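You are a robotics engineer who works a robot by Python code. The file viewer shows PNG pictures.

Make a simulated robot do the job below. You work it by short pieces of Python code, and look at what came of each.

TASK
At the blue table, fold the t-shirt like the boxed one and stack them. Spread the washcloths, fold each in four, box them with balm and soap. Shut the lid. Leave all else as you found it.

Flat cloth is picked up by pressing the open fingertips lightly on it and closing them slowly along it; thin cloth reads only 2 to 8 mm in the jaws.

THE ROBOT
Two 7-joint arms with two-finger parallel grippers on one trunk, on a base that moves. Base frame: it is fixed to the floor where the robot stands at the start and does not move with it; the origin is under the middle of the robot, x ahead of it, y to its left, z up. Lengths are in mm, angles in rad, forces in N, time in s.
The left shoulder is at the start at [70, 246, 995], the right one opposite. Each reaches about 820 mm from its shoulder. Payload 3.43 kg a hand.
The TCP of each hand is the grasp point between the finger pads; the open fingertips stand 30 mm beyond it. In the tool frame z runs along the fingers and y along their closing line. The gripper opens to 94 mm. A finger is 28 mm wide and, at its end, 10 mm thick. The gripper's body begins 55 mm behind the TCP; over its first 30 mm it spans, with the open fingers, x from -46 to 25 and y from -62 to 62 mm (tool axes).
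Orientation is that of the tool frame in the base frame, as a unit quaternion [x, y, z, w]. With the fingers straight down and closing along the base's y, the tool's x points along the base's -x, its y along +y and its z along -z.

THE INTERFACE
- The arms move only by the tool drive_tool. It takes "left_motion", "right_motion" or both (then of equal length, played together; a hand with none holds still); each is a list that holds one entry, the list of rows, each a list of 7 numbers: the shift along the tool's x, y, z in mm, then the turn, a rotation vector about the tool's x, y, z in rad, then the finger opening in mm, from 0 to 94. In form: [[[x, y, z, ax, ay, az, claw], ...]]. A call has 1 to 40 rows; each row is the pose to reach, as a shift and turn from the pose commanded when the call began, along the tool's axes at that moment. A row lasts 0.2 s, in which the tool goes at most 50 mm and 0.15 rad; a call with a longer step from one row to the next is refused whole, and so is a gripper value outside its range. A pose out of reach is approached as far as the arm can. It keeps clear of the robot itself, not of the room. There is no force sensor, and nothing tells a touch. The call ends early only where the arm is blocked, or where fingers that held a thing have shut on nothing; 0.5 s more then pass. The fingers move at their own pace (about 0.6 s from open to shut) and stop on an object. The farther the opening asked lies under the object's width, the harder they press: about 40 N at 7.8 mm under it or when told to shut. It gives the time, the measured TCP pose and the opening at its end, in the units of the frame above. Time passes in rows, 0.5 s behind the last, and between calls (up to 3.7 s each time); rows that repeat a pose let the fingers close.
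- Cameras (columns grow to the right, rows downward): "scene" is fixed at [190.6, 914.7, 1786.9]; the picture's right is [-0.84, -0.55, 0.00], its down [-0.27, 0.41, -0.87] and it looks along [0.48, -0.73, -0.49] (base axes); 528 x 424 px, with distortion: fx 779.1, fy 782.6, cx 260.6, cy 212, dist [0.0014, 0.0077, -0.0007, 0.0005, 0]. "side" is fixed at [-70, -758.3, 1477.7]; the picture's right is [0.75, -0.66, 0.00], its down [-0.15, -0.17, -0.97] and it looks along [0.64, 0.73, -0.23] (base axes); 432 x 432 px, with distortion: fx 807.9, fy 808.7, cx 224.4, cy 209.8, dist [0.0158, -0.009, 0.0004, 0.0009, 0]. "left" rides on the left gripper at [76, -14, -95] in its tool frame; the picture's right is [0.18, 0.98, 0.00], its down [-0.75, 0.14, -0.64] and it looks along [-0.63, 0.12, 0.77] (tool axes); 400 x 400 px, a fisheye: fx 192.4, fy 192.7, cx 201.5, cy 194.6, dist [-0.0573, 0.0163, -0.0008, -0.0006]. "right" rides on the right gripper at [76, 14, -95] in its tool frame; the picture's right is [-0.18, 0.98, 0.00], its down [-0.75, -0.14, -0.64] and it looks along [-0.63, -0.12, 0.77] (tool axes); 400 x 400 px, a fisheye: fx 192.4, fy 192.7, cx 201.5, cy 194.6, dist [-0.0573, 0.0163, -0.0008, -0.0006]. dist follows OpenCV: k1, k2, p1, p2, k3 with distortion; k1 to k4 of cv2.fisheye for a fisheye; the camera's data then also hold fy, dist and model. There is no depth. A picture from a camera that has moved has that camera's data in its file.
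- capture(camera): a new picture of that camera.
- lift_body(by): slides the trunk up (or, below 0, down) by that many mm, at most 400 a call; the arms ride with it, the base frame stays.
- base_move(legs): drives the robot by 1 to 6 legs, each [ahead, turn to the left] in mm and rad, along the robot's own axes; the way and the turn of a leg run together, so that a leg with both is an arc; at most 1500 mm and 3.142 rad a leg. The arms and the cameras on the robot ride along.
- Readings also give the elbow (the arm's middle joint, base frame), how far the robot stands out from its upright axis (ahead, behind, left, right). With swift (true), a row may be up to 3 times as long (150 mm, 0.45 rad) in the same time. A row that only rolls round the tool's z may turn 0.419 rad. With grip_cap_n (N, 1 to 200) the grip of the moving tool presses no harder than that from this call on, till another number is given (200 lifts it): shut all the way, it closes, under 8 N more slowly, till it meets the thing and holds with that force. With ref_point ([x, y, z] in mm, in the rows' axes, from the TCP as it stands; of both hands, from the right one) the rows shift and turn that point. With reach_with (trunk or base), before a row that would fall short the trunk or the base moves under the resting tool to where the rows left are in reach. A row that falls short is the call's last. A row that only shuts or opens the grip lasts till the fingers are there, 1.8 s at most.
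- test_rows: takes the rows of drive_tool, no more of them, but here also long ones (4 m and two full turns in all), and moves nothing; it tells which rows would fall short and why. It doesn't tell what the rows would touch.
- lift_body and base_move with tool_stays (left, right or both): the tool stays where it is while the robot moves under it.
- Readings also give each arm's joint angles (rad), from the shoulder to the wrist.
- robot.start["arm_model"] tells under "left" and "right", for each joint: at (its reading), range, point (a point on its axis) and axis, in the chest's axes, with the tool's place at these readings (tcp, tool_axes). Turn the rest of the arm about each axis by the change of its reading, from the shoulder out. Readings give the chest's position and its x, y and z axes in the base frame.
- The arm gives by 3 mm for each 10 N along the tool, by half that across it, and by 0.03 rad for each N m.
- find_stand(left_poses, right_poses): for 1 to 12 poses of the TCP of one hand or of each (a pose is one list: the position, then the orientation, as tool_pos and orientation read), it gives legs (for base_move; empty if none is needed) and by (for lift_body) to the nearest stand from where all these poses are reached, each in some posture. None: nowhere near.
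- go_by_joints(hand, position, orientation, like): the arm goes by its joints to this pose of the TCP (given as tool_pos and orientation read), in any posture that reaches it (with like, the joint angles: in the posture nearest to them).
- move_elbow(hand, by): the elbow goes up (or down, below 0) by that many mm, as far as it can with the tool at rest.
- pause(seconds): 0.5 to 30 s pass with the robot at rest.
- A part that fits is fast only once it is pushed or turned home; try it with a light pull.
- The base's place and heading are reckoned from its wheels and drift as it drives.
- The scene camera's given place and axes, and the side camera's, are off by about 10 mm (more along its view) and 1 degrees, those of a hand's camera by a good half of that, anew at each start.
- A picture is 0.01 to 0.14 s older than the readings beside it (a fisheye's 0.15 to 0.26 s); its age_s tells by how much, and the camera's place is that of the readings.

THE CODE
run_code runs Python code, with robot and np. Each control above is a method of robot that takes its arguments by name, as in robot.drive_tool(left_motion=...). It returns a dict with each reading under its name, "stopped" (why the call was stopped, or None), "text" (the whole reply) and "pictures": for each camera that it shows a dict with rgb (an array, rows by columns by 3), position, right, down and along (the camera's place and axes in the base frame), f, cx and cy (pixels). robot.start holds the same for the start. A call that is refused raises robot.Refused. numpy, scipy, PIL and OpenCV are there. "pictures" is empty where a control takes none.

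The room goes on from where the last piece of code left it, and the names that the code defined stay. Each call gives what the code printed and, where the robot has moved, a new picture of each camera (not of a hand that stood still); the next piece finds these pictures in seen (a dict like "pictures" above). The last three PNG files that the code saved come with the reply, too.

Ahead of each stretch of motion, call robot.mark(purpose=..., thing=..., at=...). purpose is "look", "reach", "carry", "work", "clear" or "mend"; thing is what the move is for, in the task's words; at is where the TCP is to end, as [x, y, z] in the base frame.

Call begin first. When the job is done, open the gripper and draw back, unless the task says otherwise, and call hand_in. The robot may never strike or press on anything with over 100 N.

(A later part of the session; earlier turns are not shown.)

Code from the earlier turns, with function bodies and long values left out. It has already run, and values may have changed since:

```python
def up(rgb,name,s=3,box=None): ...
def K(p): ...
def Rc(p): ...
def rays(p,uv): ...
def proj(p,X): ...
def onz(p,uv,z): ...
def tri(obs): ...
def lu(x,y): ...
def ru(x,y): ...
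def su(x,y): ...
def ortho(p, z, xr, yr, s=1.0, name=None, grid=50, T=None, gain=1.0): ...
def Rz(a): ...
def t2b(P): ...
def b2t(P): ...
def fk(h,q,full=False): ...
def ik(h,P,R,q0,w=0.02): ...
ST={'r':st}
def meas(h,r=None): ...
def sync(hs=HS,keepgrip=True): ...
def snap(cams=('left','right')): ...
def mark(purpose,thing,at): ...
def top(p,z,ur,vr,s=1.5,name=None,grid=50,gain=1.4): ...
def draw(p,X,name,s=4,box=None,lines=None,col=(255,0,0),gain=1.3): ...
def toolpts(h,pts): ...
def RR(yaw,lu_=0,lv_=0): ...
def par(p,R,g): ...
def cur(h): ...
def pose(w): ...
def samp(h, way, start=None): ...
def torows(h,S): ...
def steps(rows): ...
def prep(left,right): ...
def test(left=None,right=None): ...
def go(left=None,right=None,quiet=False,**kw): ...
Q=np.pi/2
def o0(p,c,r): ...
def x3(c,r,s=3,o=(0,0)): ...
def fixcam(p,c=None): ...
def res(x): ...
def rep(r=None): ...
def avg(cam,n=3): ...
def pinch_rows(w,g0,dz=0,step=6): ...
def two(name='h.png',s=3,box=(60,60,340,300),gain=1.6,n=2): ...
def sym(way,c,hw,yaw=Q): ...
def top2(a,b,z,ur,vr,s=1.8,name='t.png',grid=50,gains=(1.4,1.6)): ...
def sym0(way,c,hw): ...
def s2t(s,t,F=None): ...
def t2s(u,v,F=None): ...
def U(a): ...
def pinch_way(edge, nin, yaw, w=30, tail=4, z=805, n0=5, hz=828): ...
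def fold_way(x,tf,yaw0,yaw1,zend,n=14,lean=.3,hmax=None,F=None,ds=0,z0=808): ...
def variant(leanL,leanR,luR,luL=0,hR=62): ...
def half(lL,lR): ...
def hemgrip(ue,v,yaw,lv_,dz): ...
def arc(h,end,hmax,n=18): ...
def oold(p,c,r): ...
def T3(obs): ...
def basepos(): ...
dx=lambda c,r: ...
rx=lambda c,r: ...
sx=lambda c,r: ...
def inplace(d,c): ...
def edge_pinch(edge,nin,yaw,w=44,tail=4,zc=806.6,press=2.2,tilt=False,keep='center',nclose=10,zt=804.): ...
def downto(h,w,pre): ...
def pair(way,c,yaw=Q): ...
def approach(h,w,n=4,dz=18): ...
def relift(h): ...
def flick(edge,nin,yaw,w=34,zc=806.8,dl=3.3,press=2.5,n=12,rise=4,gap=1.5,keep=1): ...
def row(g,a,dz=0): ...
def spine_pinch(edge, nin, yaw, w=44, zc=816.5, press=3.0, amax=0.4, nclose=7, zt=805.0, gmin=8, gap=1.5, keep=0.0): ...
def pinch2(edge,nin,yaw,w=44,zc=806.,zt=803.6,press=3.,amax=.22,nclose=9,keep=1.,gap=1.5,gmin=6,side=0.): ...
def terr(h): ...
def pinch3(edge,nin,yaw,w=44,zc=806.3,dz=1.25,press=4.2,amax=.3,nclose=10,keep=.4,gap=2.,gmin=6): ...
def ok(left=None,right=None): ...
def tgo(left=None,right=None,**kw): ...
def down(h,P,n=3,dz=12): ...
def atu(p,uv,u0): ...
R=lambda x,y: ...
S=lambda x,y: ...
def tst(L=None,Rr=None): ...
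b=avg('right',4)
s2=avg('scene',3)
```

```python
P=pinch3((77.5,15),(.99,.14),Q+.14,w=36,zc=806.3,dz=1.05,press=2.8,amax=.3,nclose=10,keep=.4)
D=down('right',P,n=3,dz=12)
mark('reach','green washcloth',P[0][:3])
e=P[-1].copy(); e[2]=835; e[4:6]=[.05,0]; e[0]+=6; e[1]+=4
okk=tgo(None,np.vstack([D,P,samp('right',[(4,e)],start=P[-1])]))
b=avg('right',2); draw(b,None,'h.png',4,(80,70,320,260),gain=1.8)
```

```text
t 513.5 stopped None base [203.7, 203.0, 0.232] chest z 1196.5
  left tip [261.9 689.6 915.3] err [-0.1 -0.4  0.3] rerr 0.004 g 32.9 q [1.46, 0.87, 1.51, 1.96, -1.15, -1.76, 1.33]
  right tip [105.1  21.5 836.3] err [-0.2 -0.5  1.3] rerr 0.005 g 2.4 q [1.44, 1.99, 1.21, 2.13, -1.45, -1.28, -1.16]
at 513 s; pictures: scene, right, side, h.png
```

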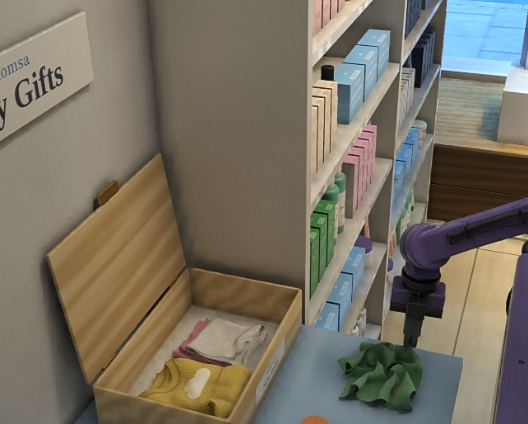

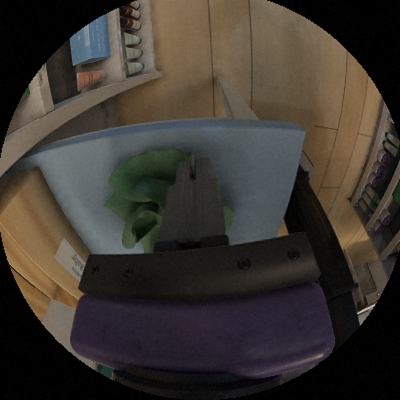

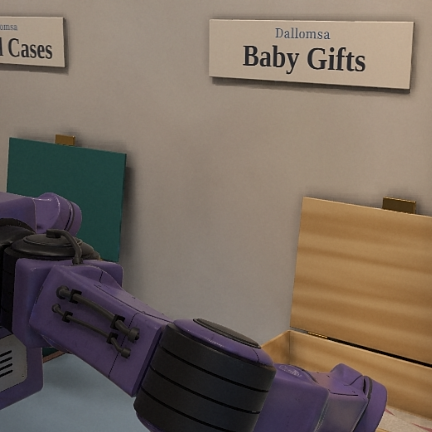

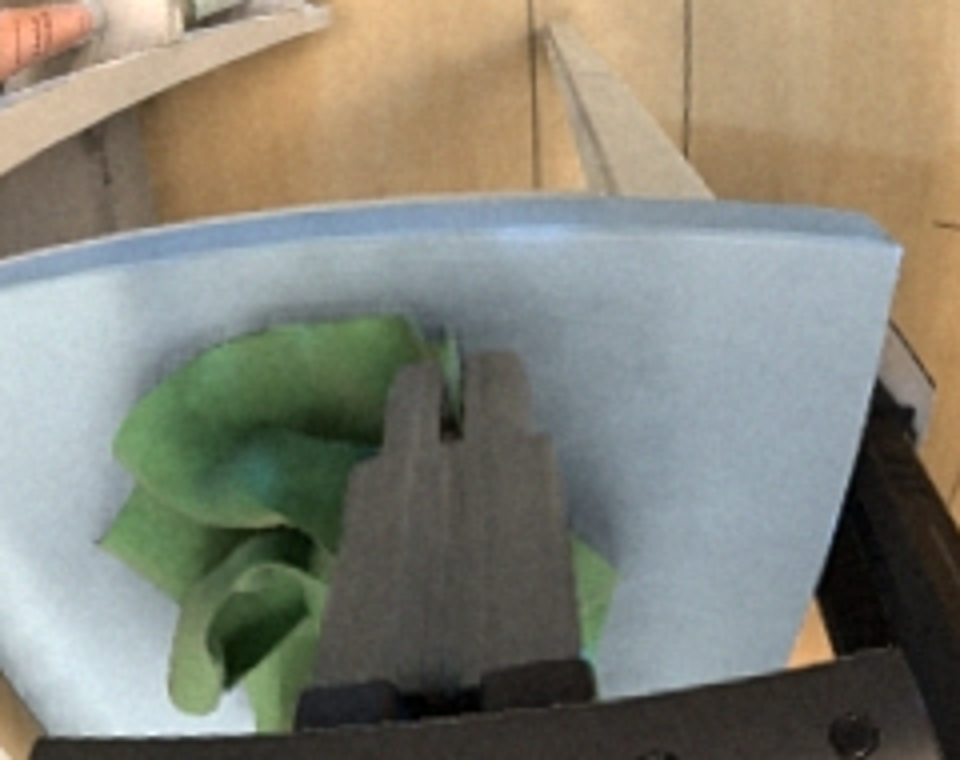

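```python
mark('carry','green washcloth',(335,585,1160))
Rw=[(4,[135,55,930,Q+.1,.05,0,0]),(5,[170,100,1090,Q+.05,.1,0,0]),(4,[205,170,1195,Q,.15,0,0]),(6,[225,380,1205,Q,.2,.05,0]),(5,[285,540,1190,Q,.28,.12,0]),(4,[335,585,1160,Q,.33,.15,0])]
Lw=[(9,[245,745,960,-.9,.05,0,36]),(10,[235,800,990,-Q,.08,0,36]),(9,[235,800,990,-Q,.08,0,36])]
okk=tgo(Lw,Rw)
a,b=two('h.png',s=2.2,box=(0,0,400,400),gain=1.4,n=2)
```

```text
t 519.6 stopped None base [203.7, 203.0, 0.232] chest z 1195.7
  left tip [234.9 799.7 989.8] err [-0.1 -0.3 -0.2] rerr 0.005 g 35.9 q [1.47, 1.29, 1.71, 2.18, -1.02, -1.9, -0.1]
  right tip [ 334.2  585.4 1159.7] err [-0.7  0.5 -0.3] rerr 0.007 g 2.4 q [1.63, 0.14, 1.98, 1.46, -1.07, -2.2, 0.47]
at 520 s; pictures: scene, right, left, side, h.png
```

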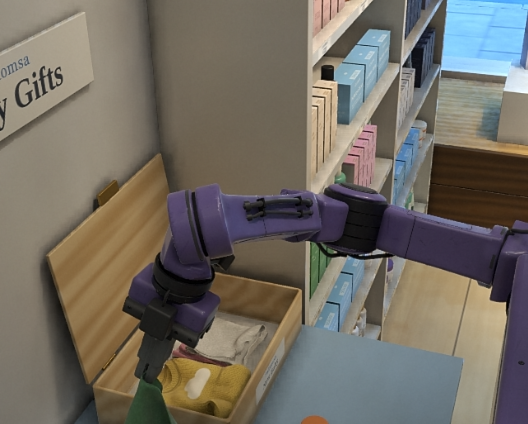

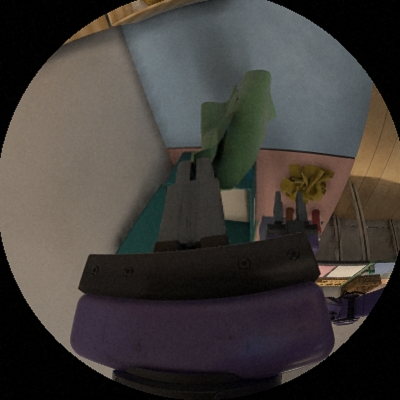

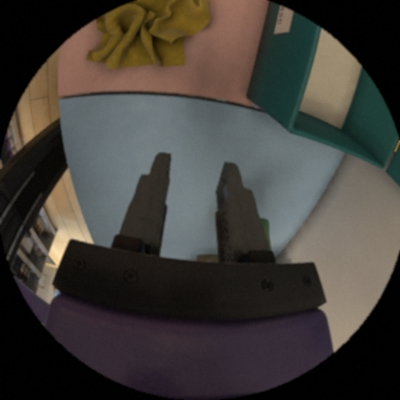

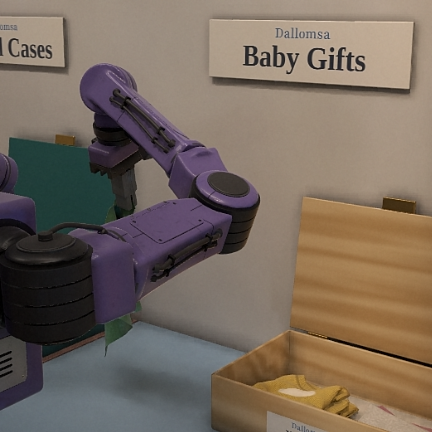

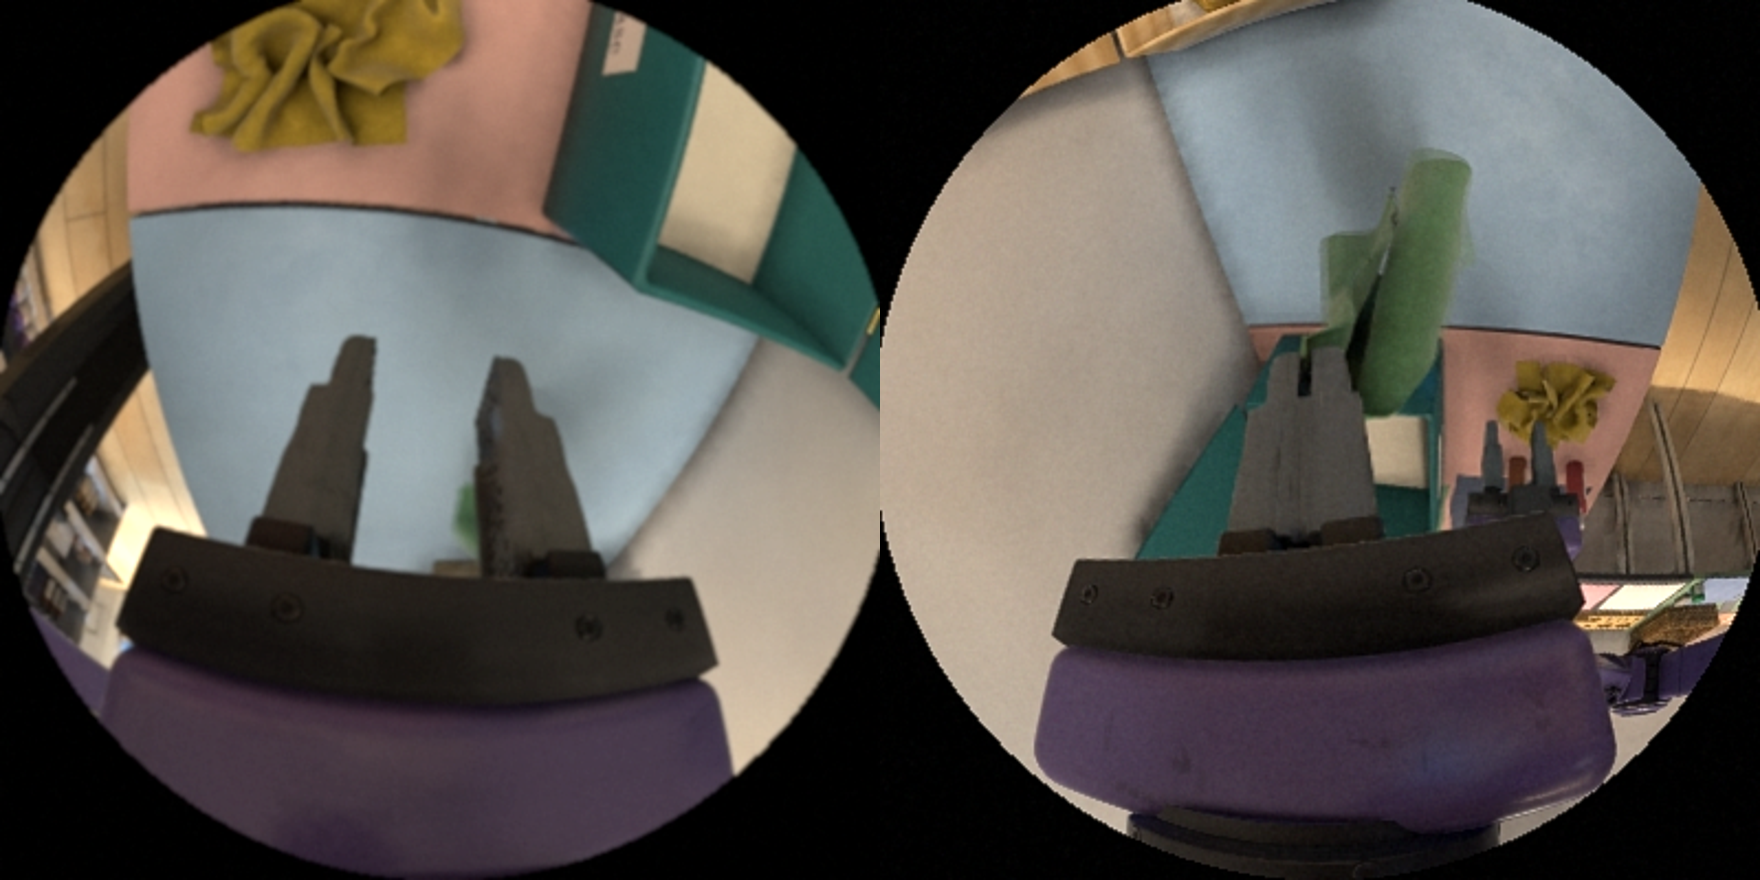

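```python
b=avg('right',3); draw(b,None,'h.png',6,(160,50,310,220),gain=2.0)
sd=avg('side',3); draw(sd,None,'s.png',5,(70,170,200,380),gain=1.8)
s2=avg('scene',2); draw(s2,None,'s2.png',6,(100,340,220,424),gain=1.5)
```

```text
at 525 s; pictures: h.png, s.png, s2.png
```

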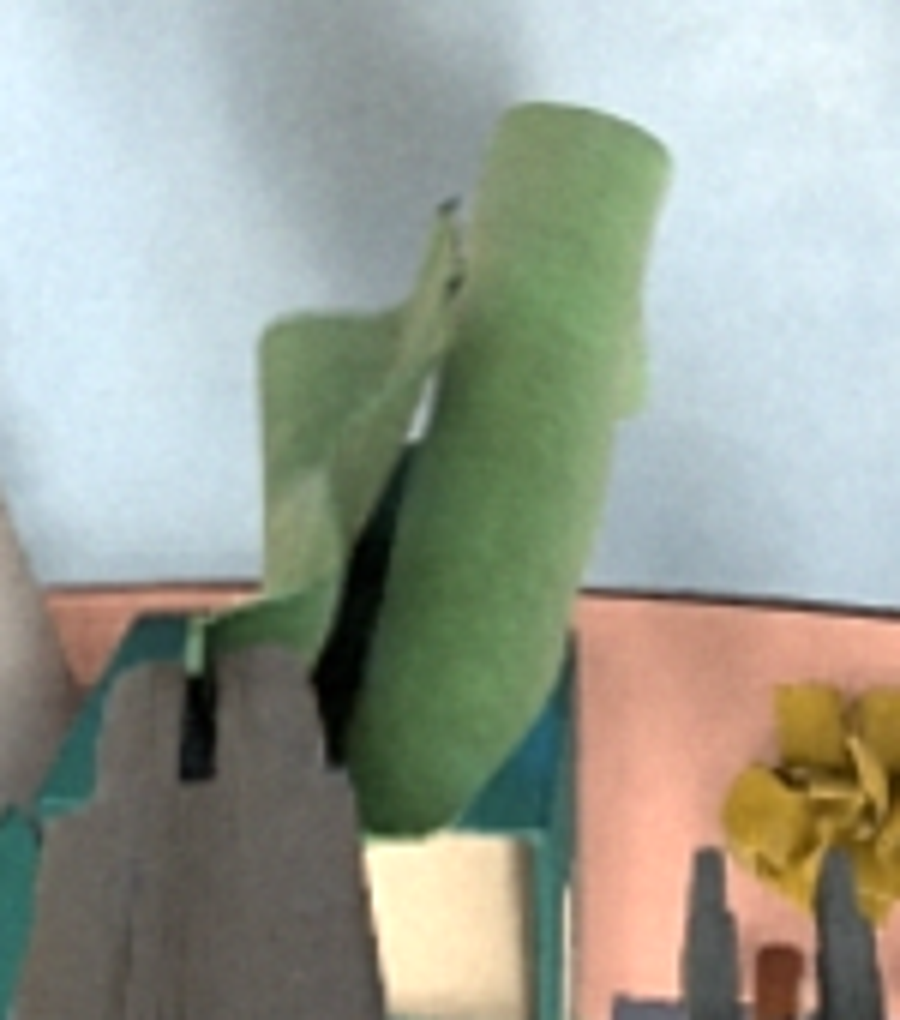

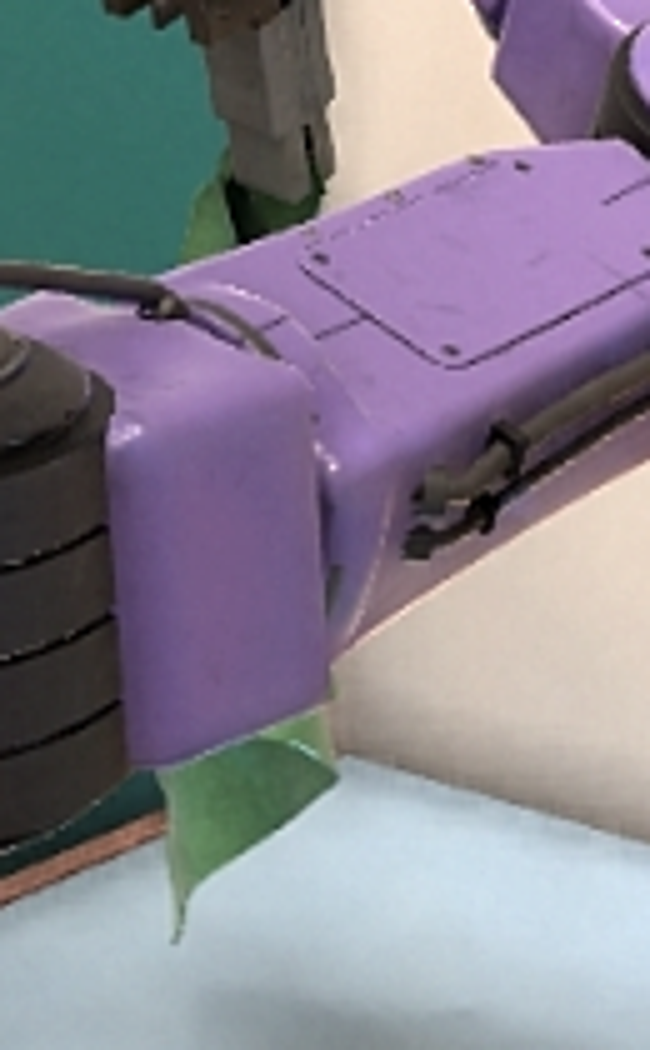

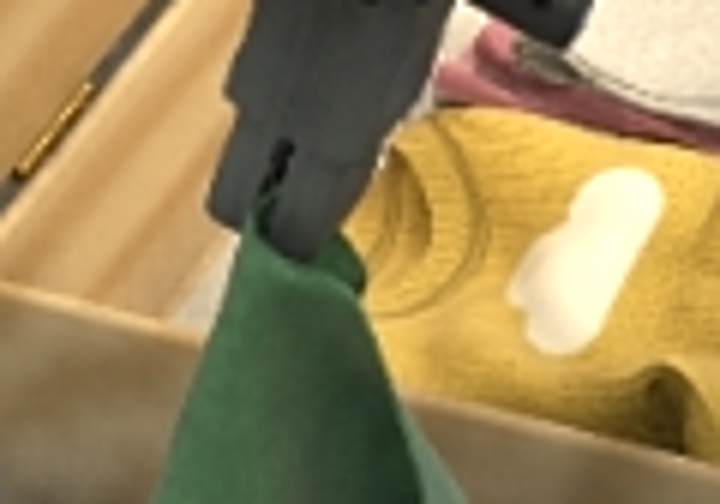

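```python
mark('work','green washcloth',(165,475,900))
Rw=[(3,[338,588,1112,Q,.33,.15,0]),(4,[308,572,1040,Q,.3,.14,0]),(5,[240,528,965,Q,.25,.12,0]),(5,[165,475,900,Q,.2,.1,0])]
Lw=[(7,[238,798,988,-Q,.08,0,36]),(10,[270,715,960,-1.9,.05,0,36])]
okk=tgo(Lw,Rw)
a,b=two('h.png',s=2.2,box=(0,0,400,400),gain=1.4,n=2)
top2(a,b,810,(120,440),(440,740),s=2.8,name='t.png',grid=20,gains=(1.4,1.6))
```

```text
t 529.4 stopped None base [203.7, 203.0, 0.232] chest z 1196.4
  left tip [270.1 715.1 960.7] err [0.1 0.2 0.7] rerr 0.004 g 35.9 q [1.41, 0.96, 1.69, 2.0, -1.09, -1.91, -0.26]
  right tip [163.8 474.2 899.6] err [-1.1 -0.8 -0.4] rerr 0.007 g 2.4 q [1.07, 0.66, 1.7, 2.3, -1.55, -1.95, 0.64]
at 529 s; pictures: scene, right, left, side, h.png, t.png
```

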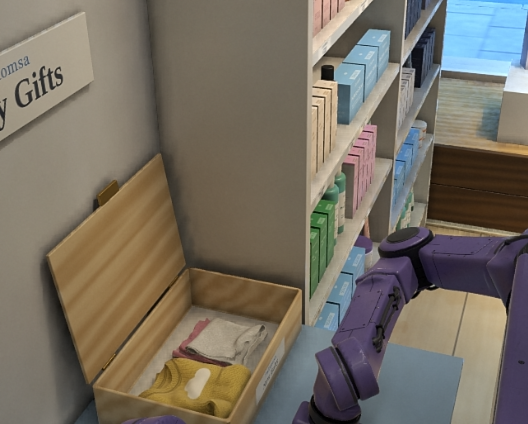

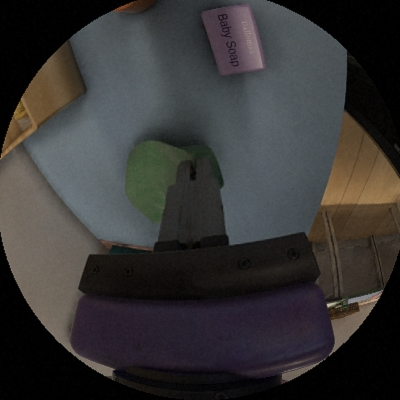

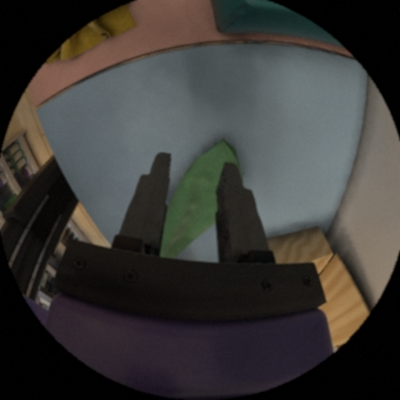

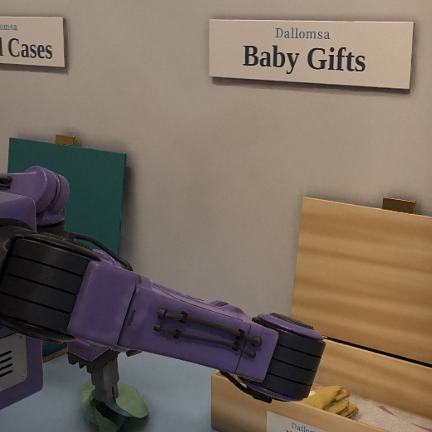

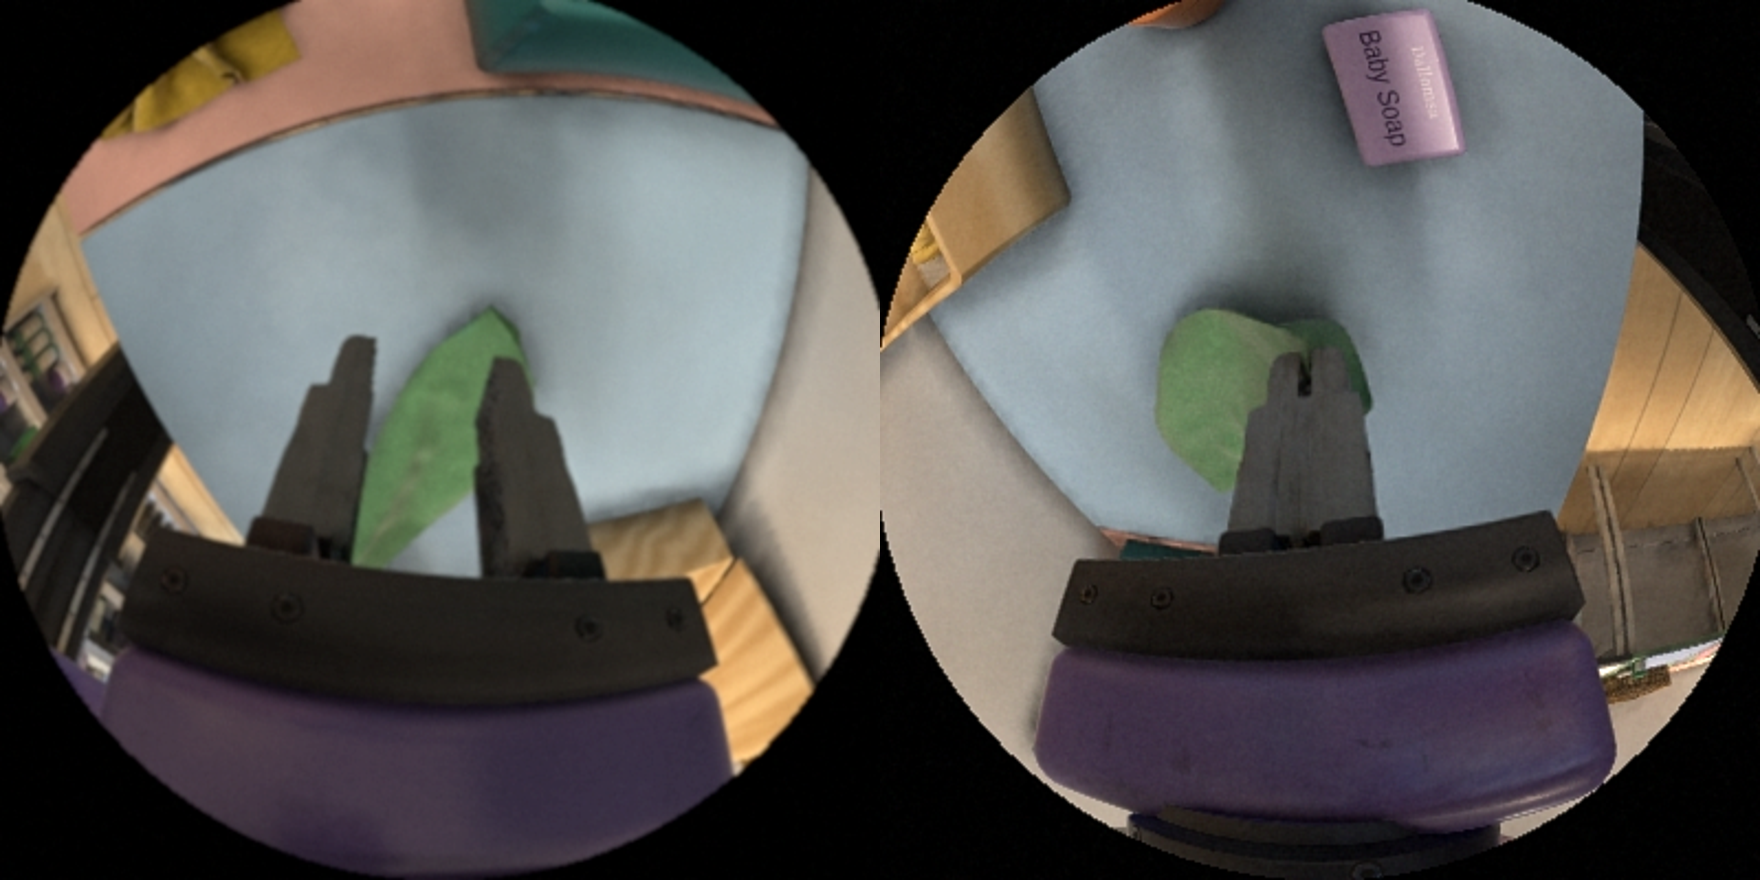

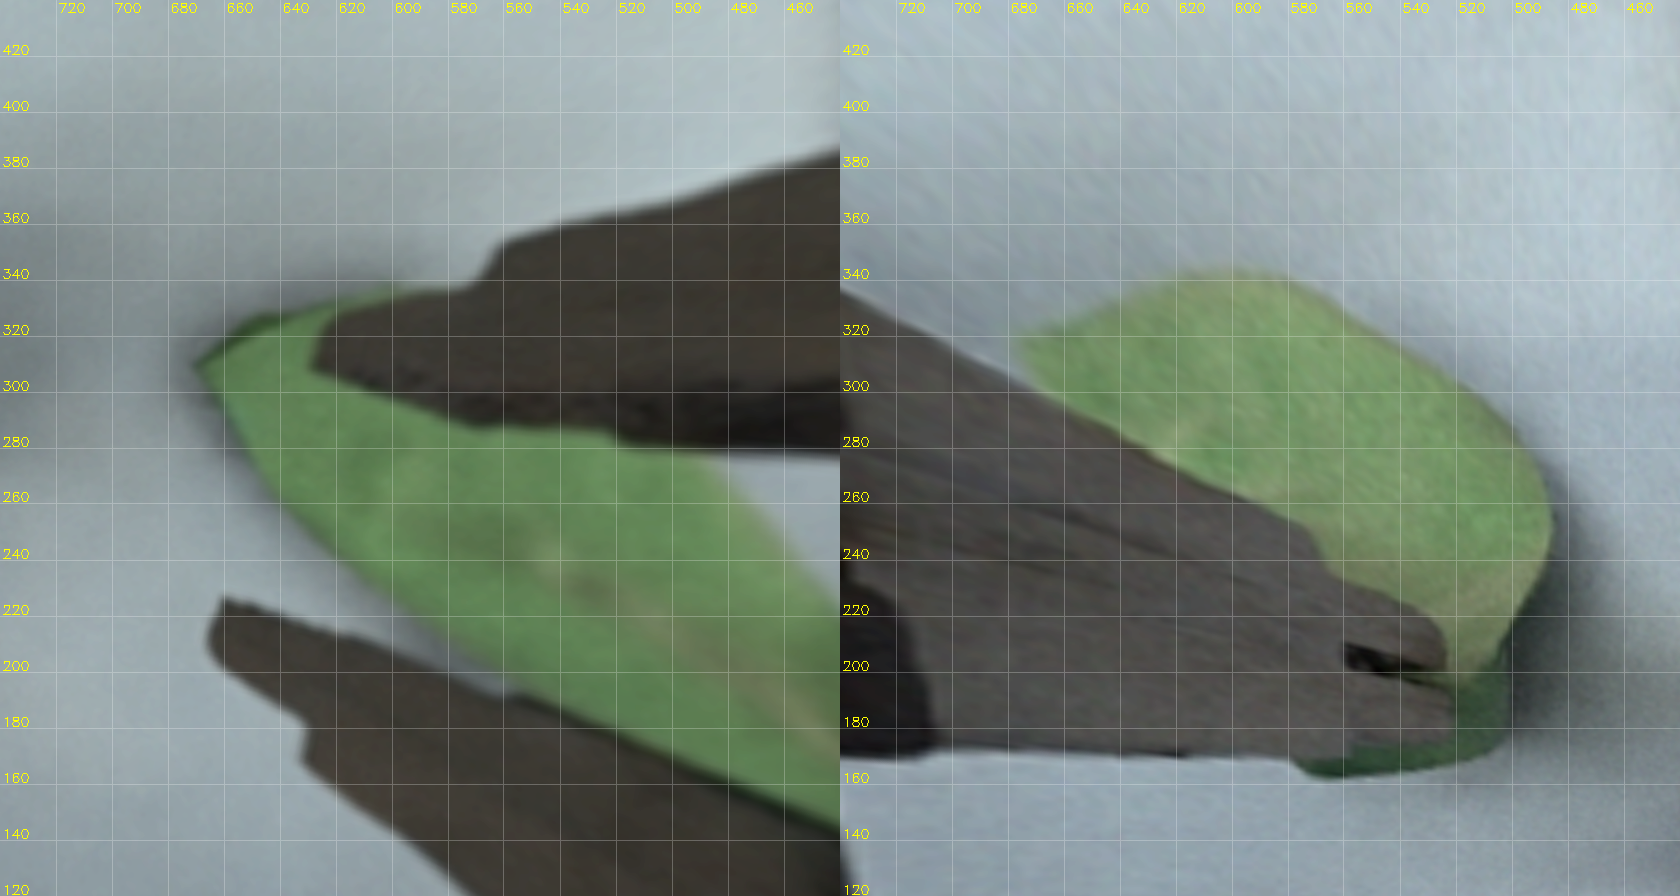

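```python
a=avg('left',6); b=avg('right',4); sd=avg('side',4)
draw(a,None,'h.png',8,(150,125,265,260),gain=1.8)
draw(b,None,'h2.png',8,(115,125,235,235),gain=2.2)
draw(sd,None,'s.png',10,(70,365,165,432),gain=2.)
```

```text
at 529 s; pictures: h.png, h2.png, s.png
```

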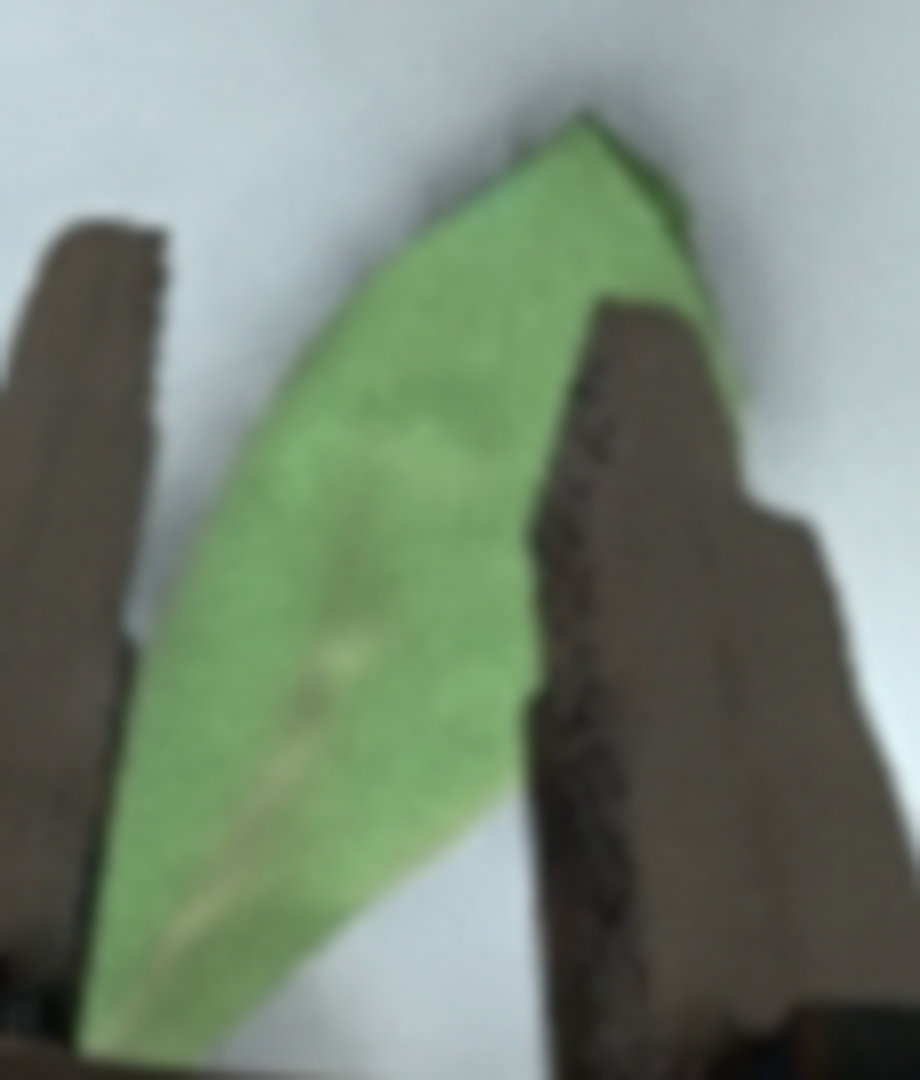

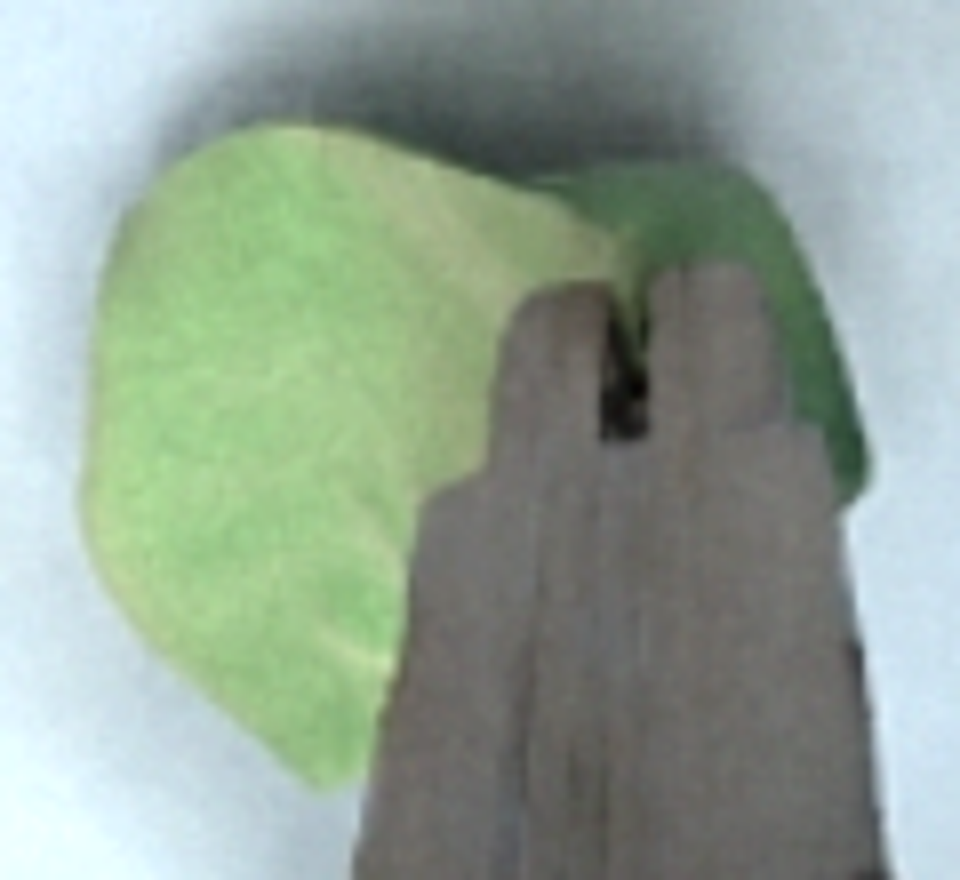

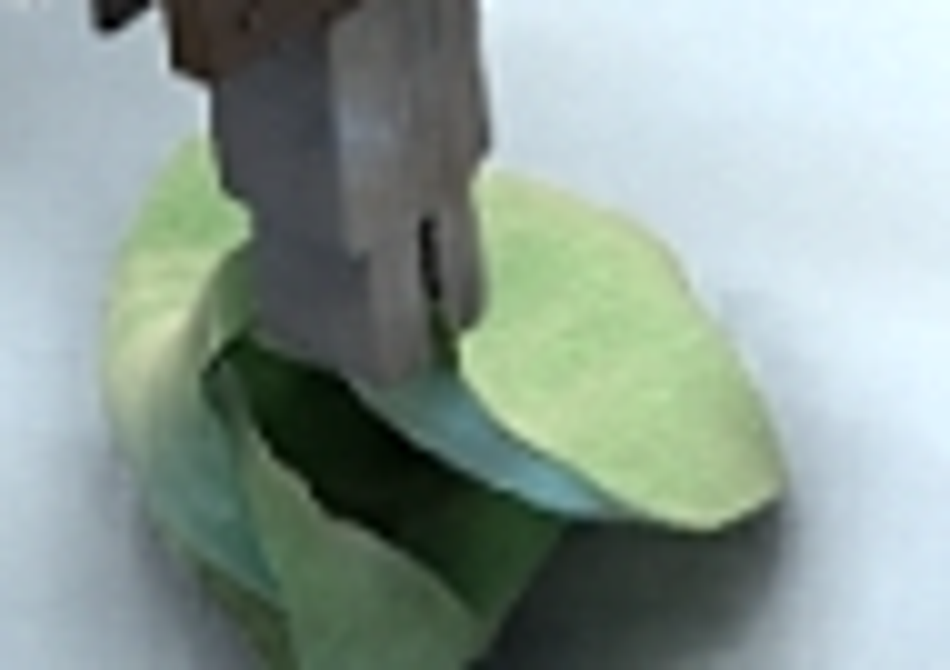

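```python
Rr=lambda x,y:(x/8+115-.44,y/8+125-.44); Sd=lambda x,y:(x/10+70-.45,y/10+365-.45); L=lambda x,y:(x/8+150-.44,y/8+125-.44)
def curve(pts,n=30):
    pts=np.array(pts,float); d=np.r_[0,np.cumsum(np.linalg.norm(np.diff(pts,axis=0),axis=1))]; t=np.linspace(0,d[-1],n)
    return np.c_[np.interp(t,d,pts[:,0]),np.interp(t,d,pts[:,1])]
rc=curve([(620,245),(540,190),(430,155),(320,125),(250,128),(170,175),(120,225),(95,330),(82,500),(100,570),(160,650),(320,790)],90)
for q in [(480,410),(560,470),(620,515),(710,528),(780,490),(750,390),(700,310),(660,245),(590,205),(490,172)]:
    res=[(T3([(b,Rr(*p)),(sd,Sd(*q))]),p) for p in rc]
    e=np.array([r[0][1][0] for r in res]); idx=[i for i in range(len(e)) if e[i]<=e[max(i-1,0)] and e[i]<=e[min(i+1,len(e)-1)] and e[i]<6]
    print(q,[(res[i][0][0].round().tolist(),res[i][0][1][0],res[i][1].round().tolist()) for i in idx])
print('point',T3([(a,L(585,112)),(b,Rr(325,790))]))
```

```text
(480, 410) [([176.0, 459.0, 885.0], 0.3, [541.0, 190.0]), ([177.0, 459.0, 884.0], 0.3, [528.0, 186.0]), ([533.0, 807.0, 633.0], 1.5, [131.0, 611.0])]
(560, 470) [([200.0, 465.0, 862.0], 0.2, [410.0, 149.0]), ([578.0, 827.0, 593.0], 1.2, [106.0, 578.0])]
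(620, 515) [([219.0, 470.0, 845.0], 0.1, [330.0, 128.0]), ([598.0, 830.0, 572.0], 0.2, [96.0, 553.0])]
(710, 528) [([253.0, 481.0, 825.0], 0.0, [213.0, 150.0]), ([303.0, 521.0, 793.0], 5.3, [113.0, 255.0]), ([324.0, 540.0, 778.0], 5.1, [103.0, 295.0]), ([488.0, 699.0, 656.0], 0.2, [84.0, 473.0])]
(780, 490) [([292.0, 503.0, 808.0], 1.2, [119.0, 228.0])]
(750, 390) [([259.0, 479.0, 847.0], 1.2, [119.0, 228.0]), ([283.0, 502.0, 830.0], 1.6, [103.0, 295.0])]
(700, 310) [([222.0, 454.0, 885.0], 0.2, [147.0, 198.0]), ([225.0, 456.0, 883.0], 0.2, [137.0, 208.0]), ([234.0, 464.0, 877.0], 0.7, [116.0, 242.0]), ([241.0, 471.0, 872.0], 0.6, [110.0, 269.0]), ([254.0, 483.0, 864.0], 0.4, [100.0, 309.0]), ([269.0, 497.0, 853.0], 0.0, [94.0, 349.0])]
(660, 245) [([192.0, 434.0, 913.0], 0.1, [201.0, 157.0]), ([214.0, 452.0, 900.0], 2.2, [113.0, 255.0]), ([220.0, 457.0, 896.0], 2.1, [106.0, 282.0]), ([227.0, 464.0, 892.0], 2.0, [100.0, 309.0]), ([276.0, 512.0, 858.0], 0.1, [86.0, 445.0])]
(590, 205) [([166.0, 424.0, 933.0], 0.1, [357.0, 135.0]), ([310.0, 561.0, 838.0], 0.1, [99.0, 567.0])]
(490, 172) [([147.0, 426.0, 945.0], 0.2, [620.0, 245.0]), ([306.0, 582.0, 840.0], 0.1, [156.0, 644.0])]
point (array([310.7, 671.2, 813.1]), [1.6, 1.6])
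at 529 s; pictures: none, as the robot has not moved
```

```python
mark('work','green washcloth',(58,475,862))
Rw=[(4,[115,474,890,Q,.12,.08,0]),(5,[58,475,862,Q,.03,.06,0])]
Lw=[(9,[290,610,935,-2.45,.05,0,36])]
okk=tgo(Lw,Rw)
a,b=two('h.png',s=2.2,box=(0,0,400,400),gain=1.4,n=2)
top2(a,b,810,(40,380),(420,720),s=2.8,name='t.png',grid=20,gains=(1.4,1.6))
```

```text
t 531.8 stopped None base [203.7, 203.0, 0.232] chest z 1196.3
  left tip [290.  609.1 935.6] err [-0.  -0.8  0.6] rerr 0.003 g 35.9 q [1.35, 0.6, 1.69, 1.8, -1.17, -1.93, -0.65]
  right tip [ 56.9 474.1 862.7] err [-1.  -0.8  0.7] rerr 0.003 g 2.4 q [0.99, 0.62, 1.55, 2.41, -1.54, -1.99, 0.86]
at 532 s; pictures: scene, right, left, side, h.png, t.png
```

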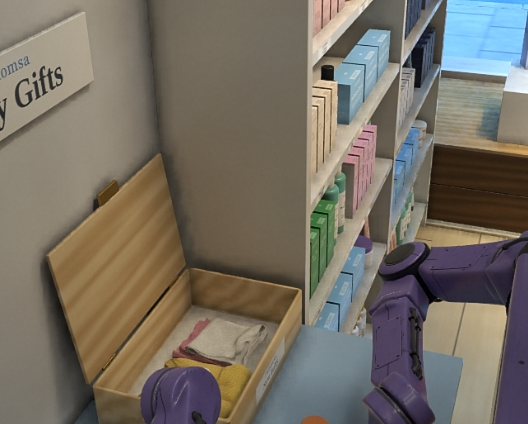

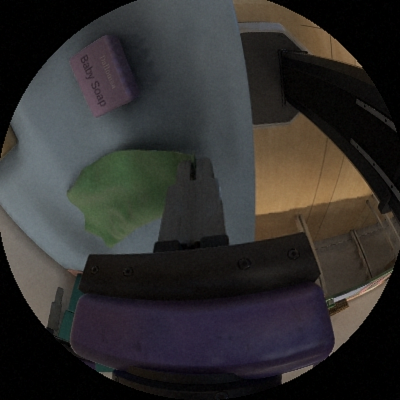

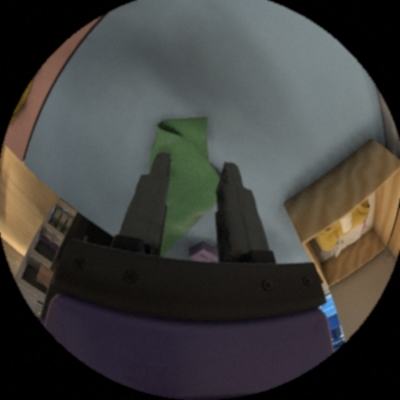

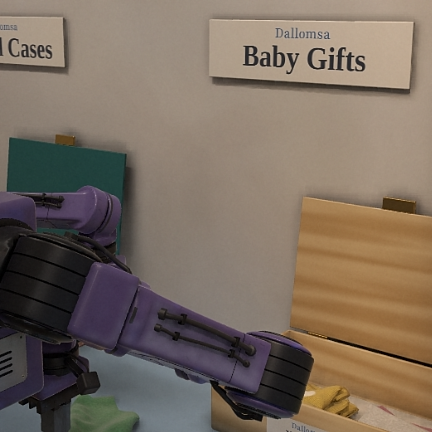

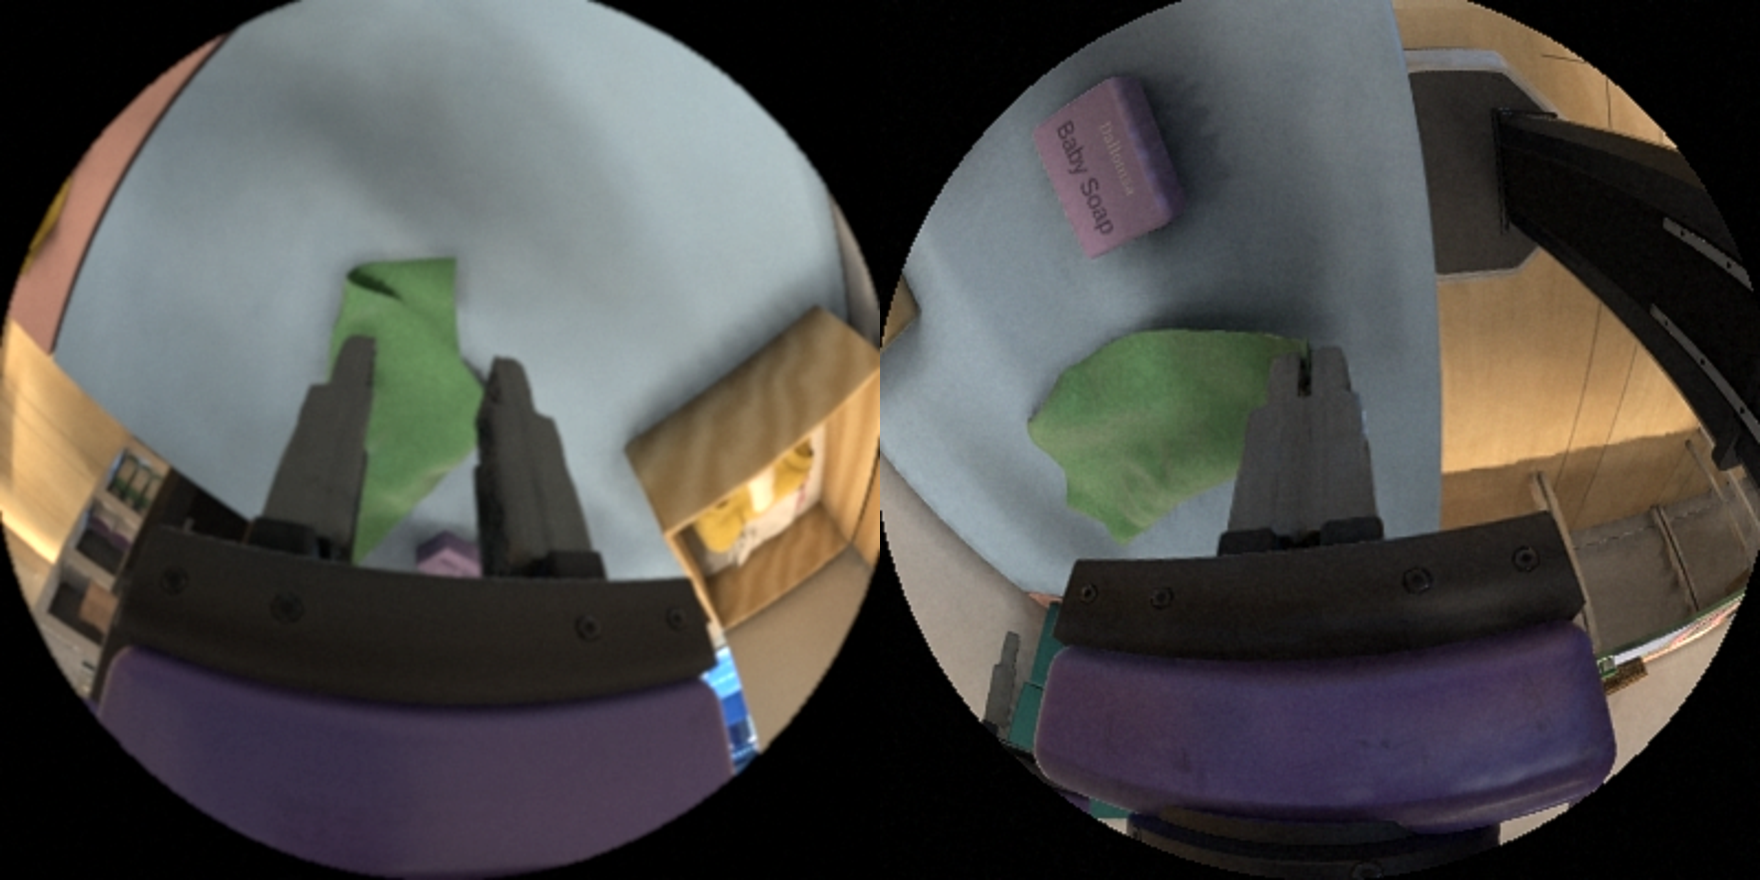

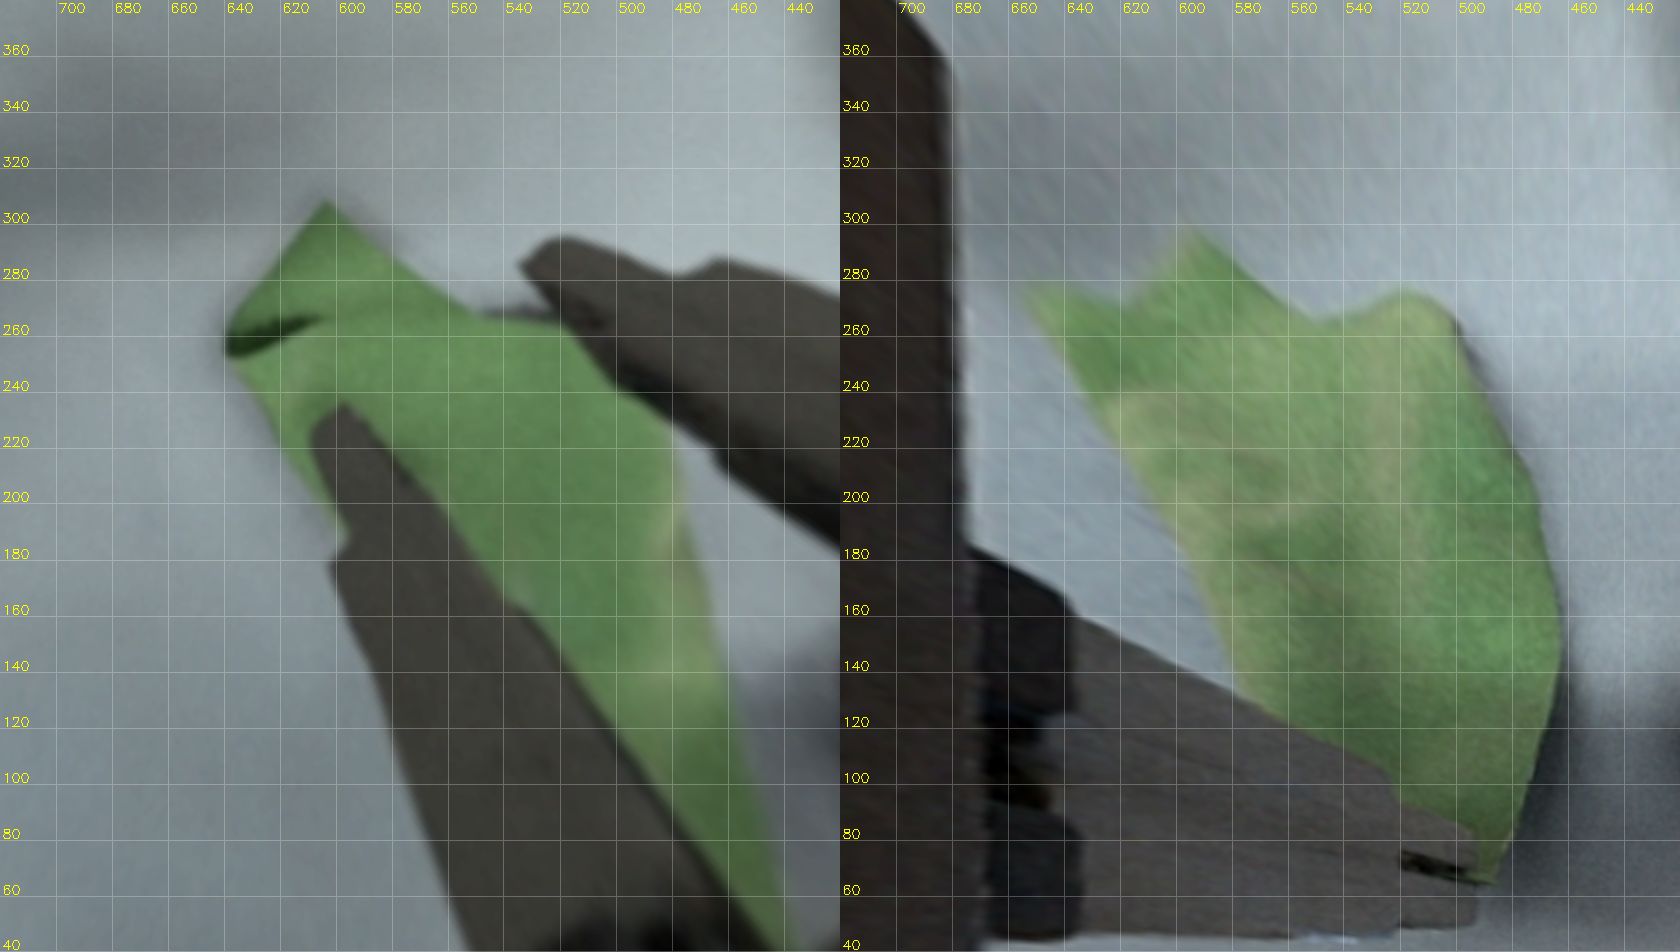

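```python
a=avg('left',6); b=avg('right',4); sd=avg('side',4)
draw(a,None,'h.png',8,(140,105,255,240),gain=1.8)
draw(b,None,'h2.png',8,(55,135,180,255),gain=2.4)
draw(sd,None,'s.png',12,(65,385,150,432),gain=2.)
```

```text
at 532 s; pictures: h.png, h2.png, s.png
```

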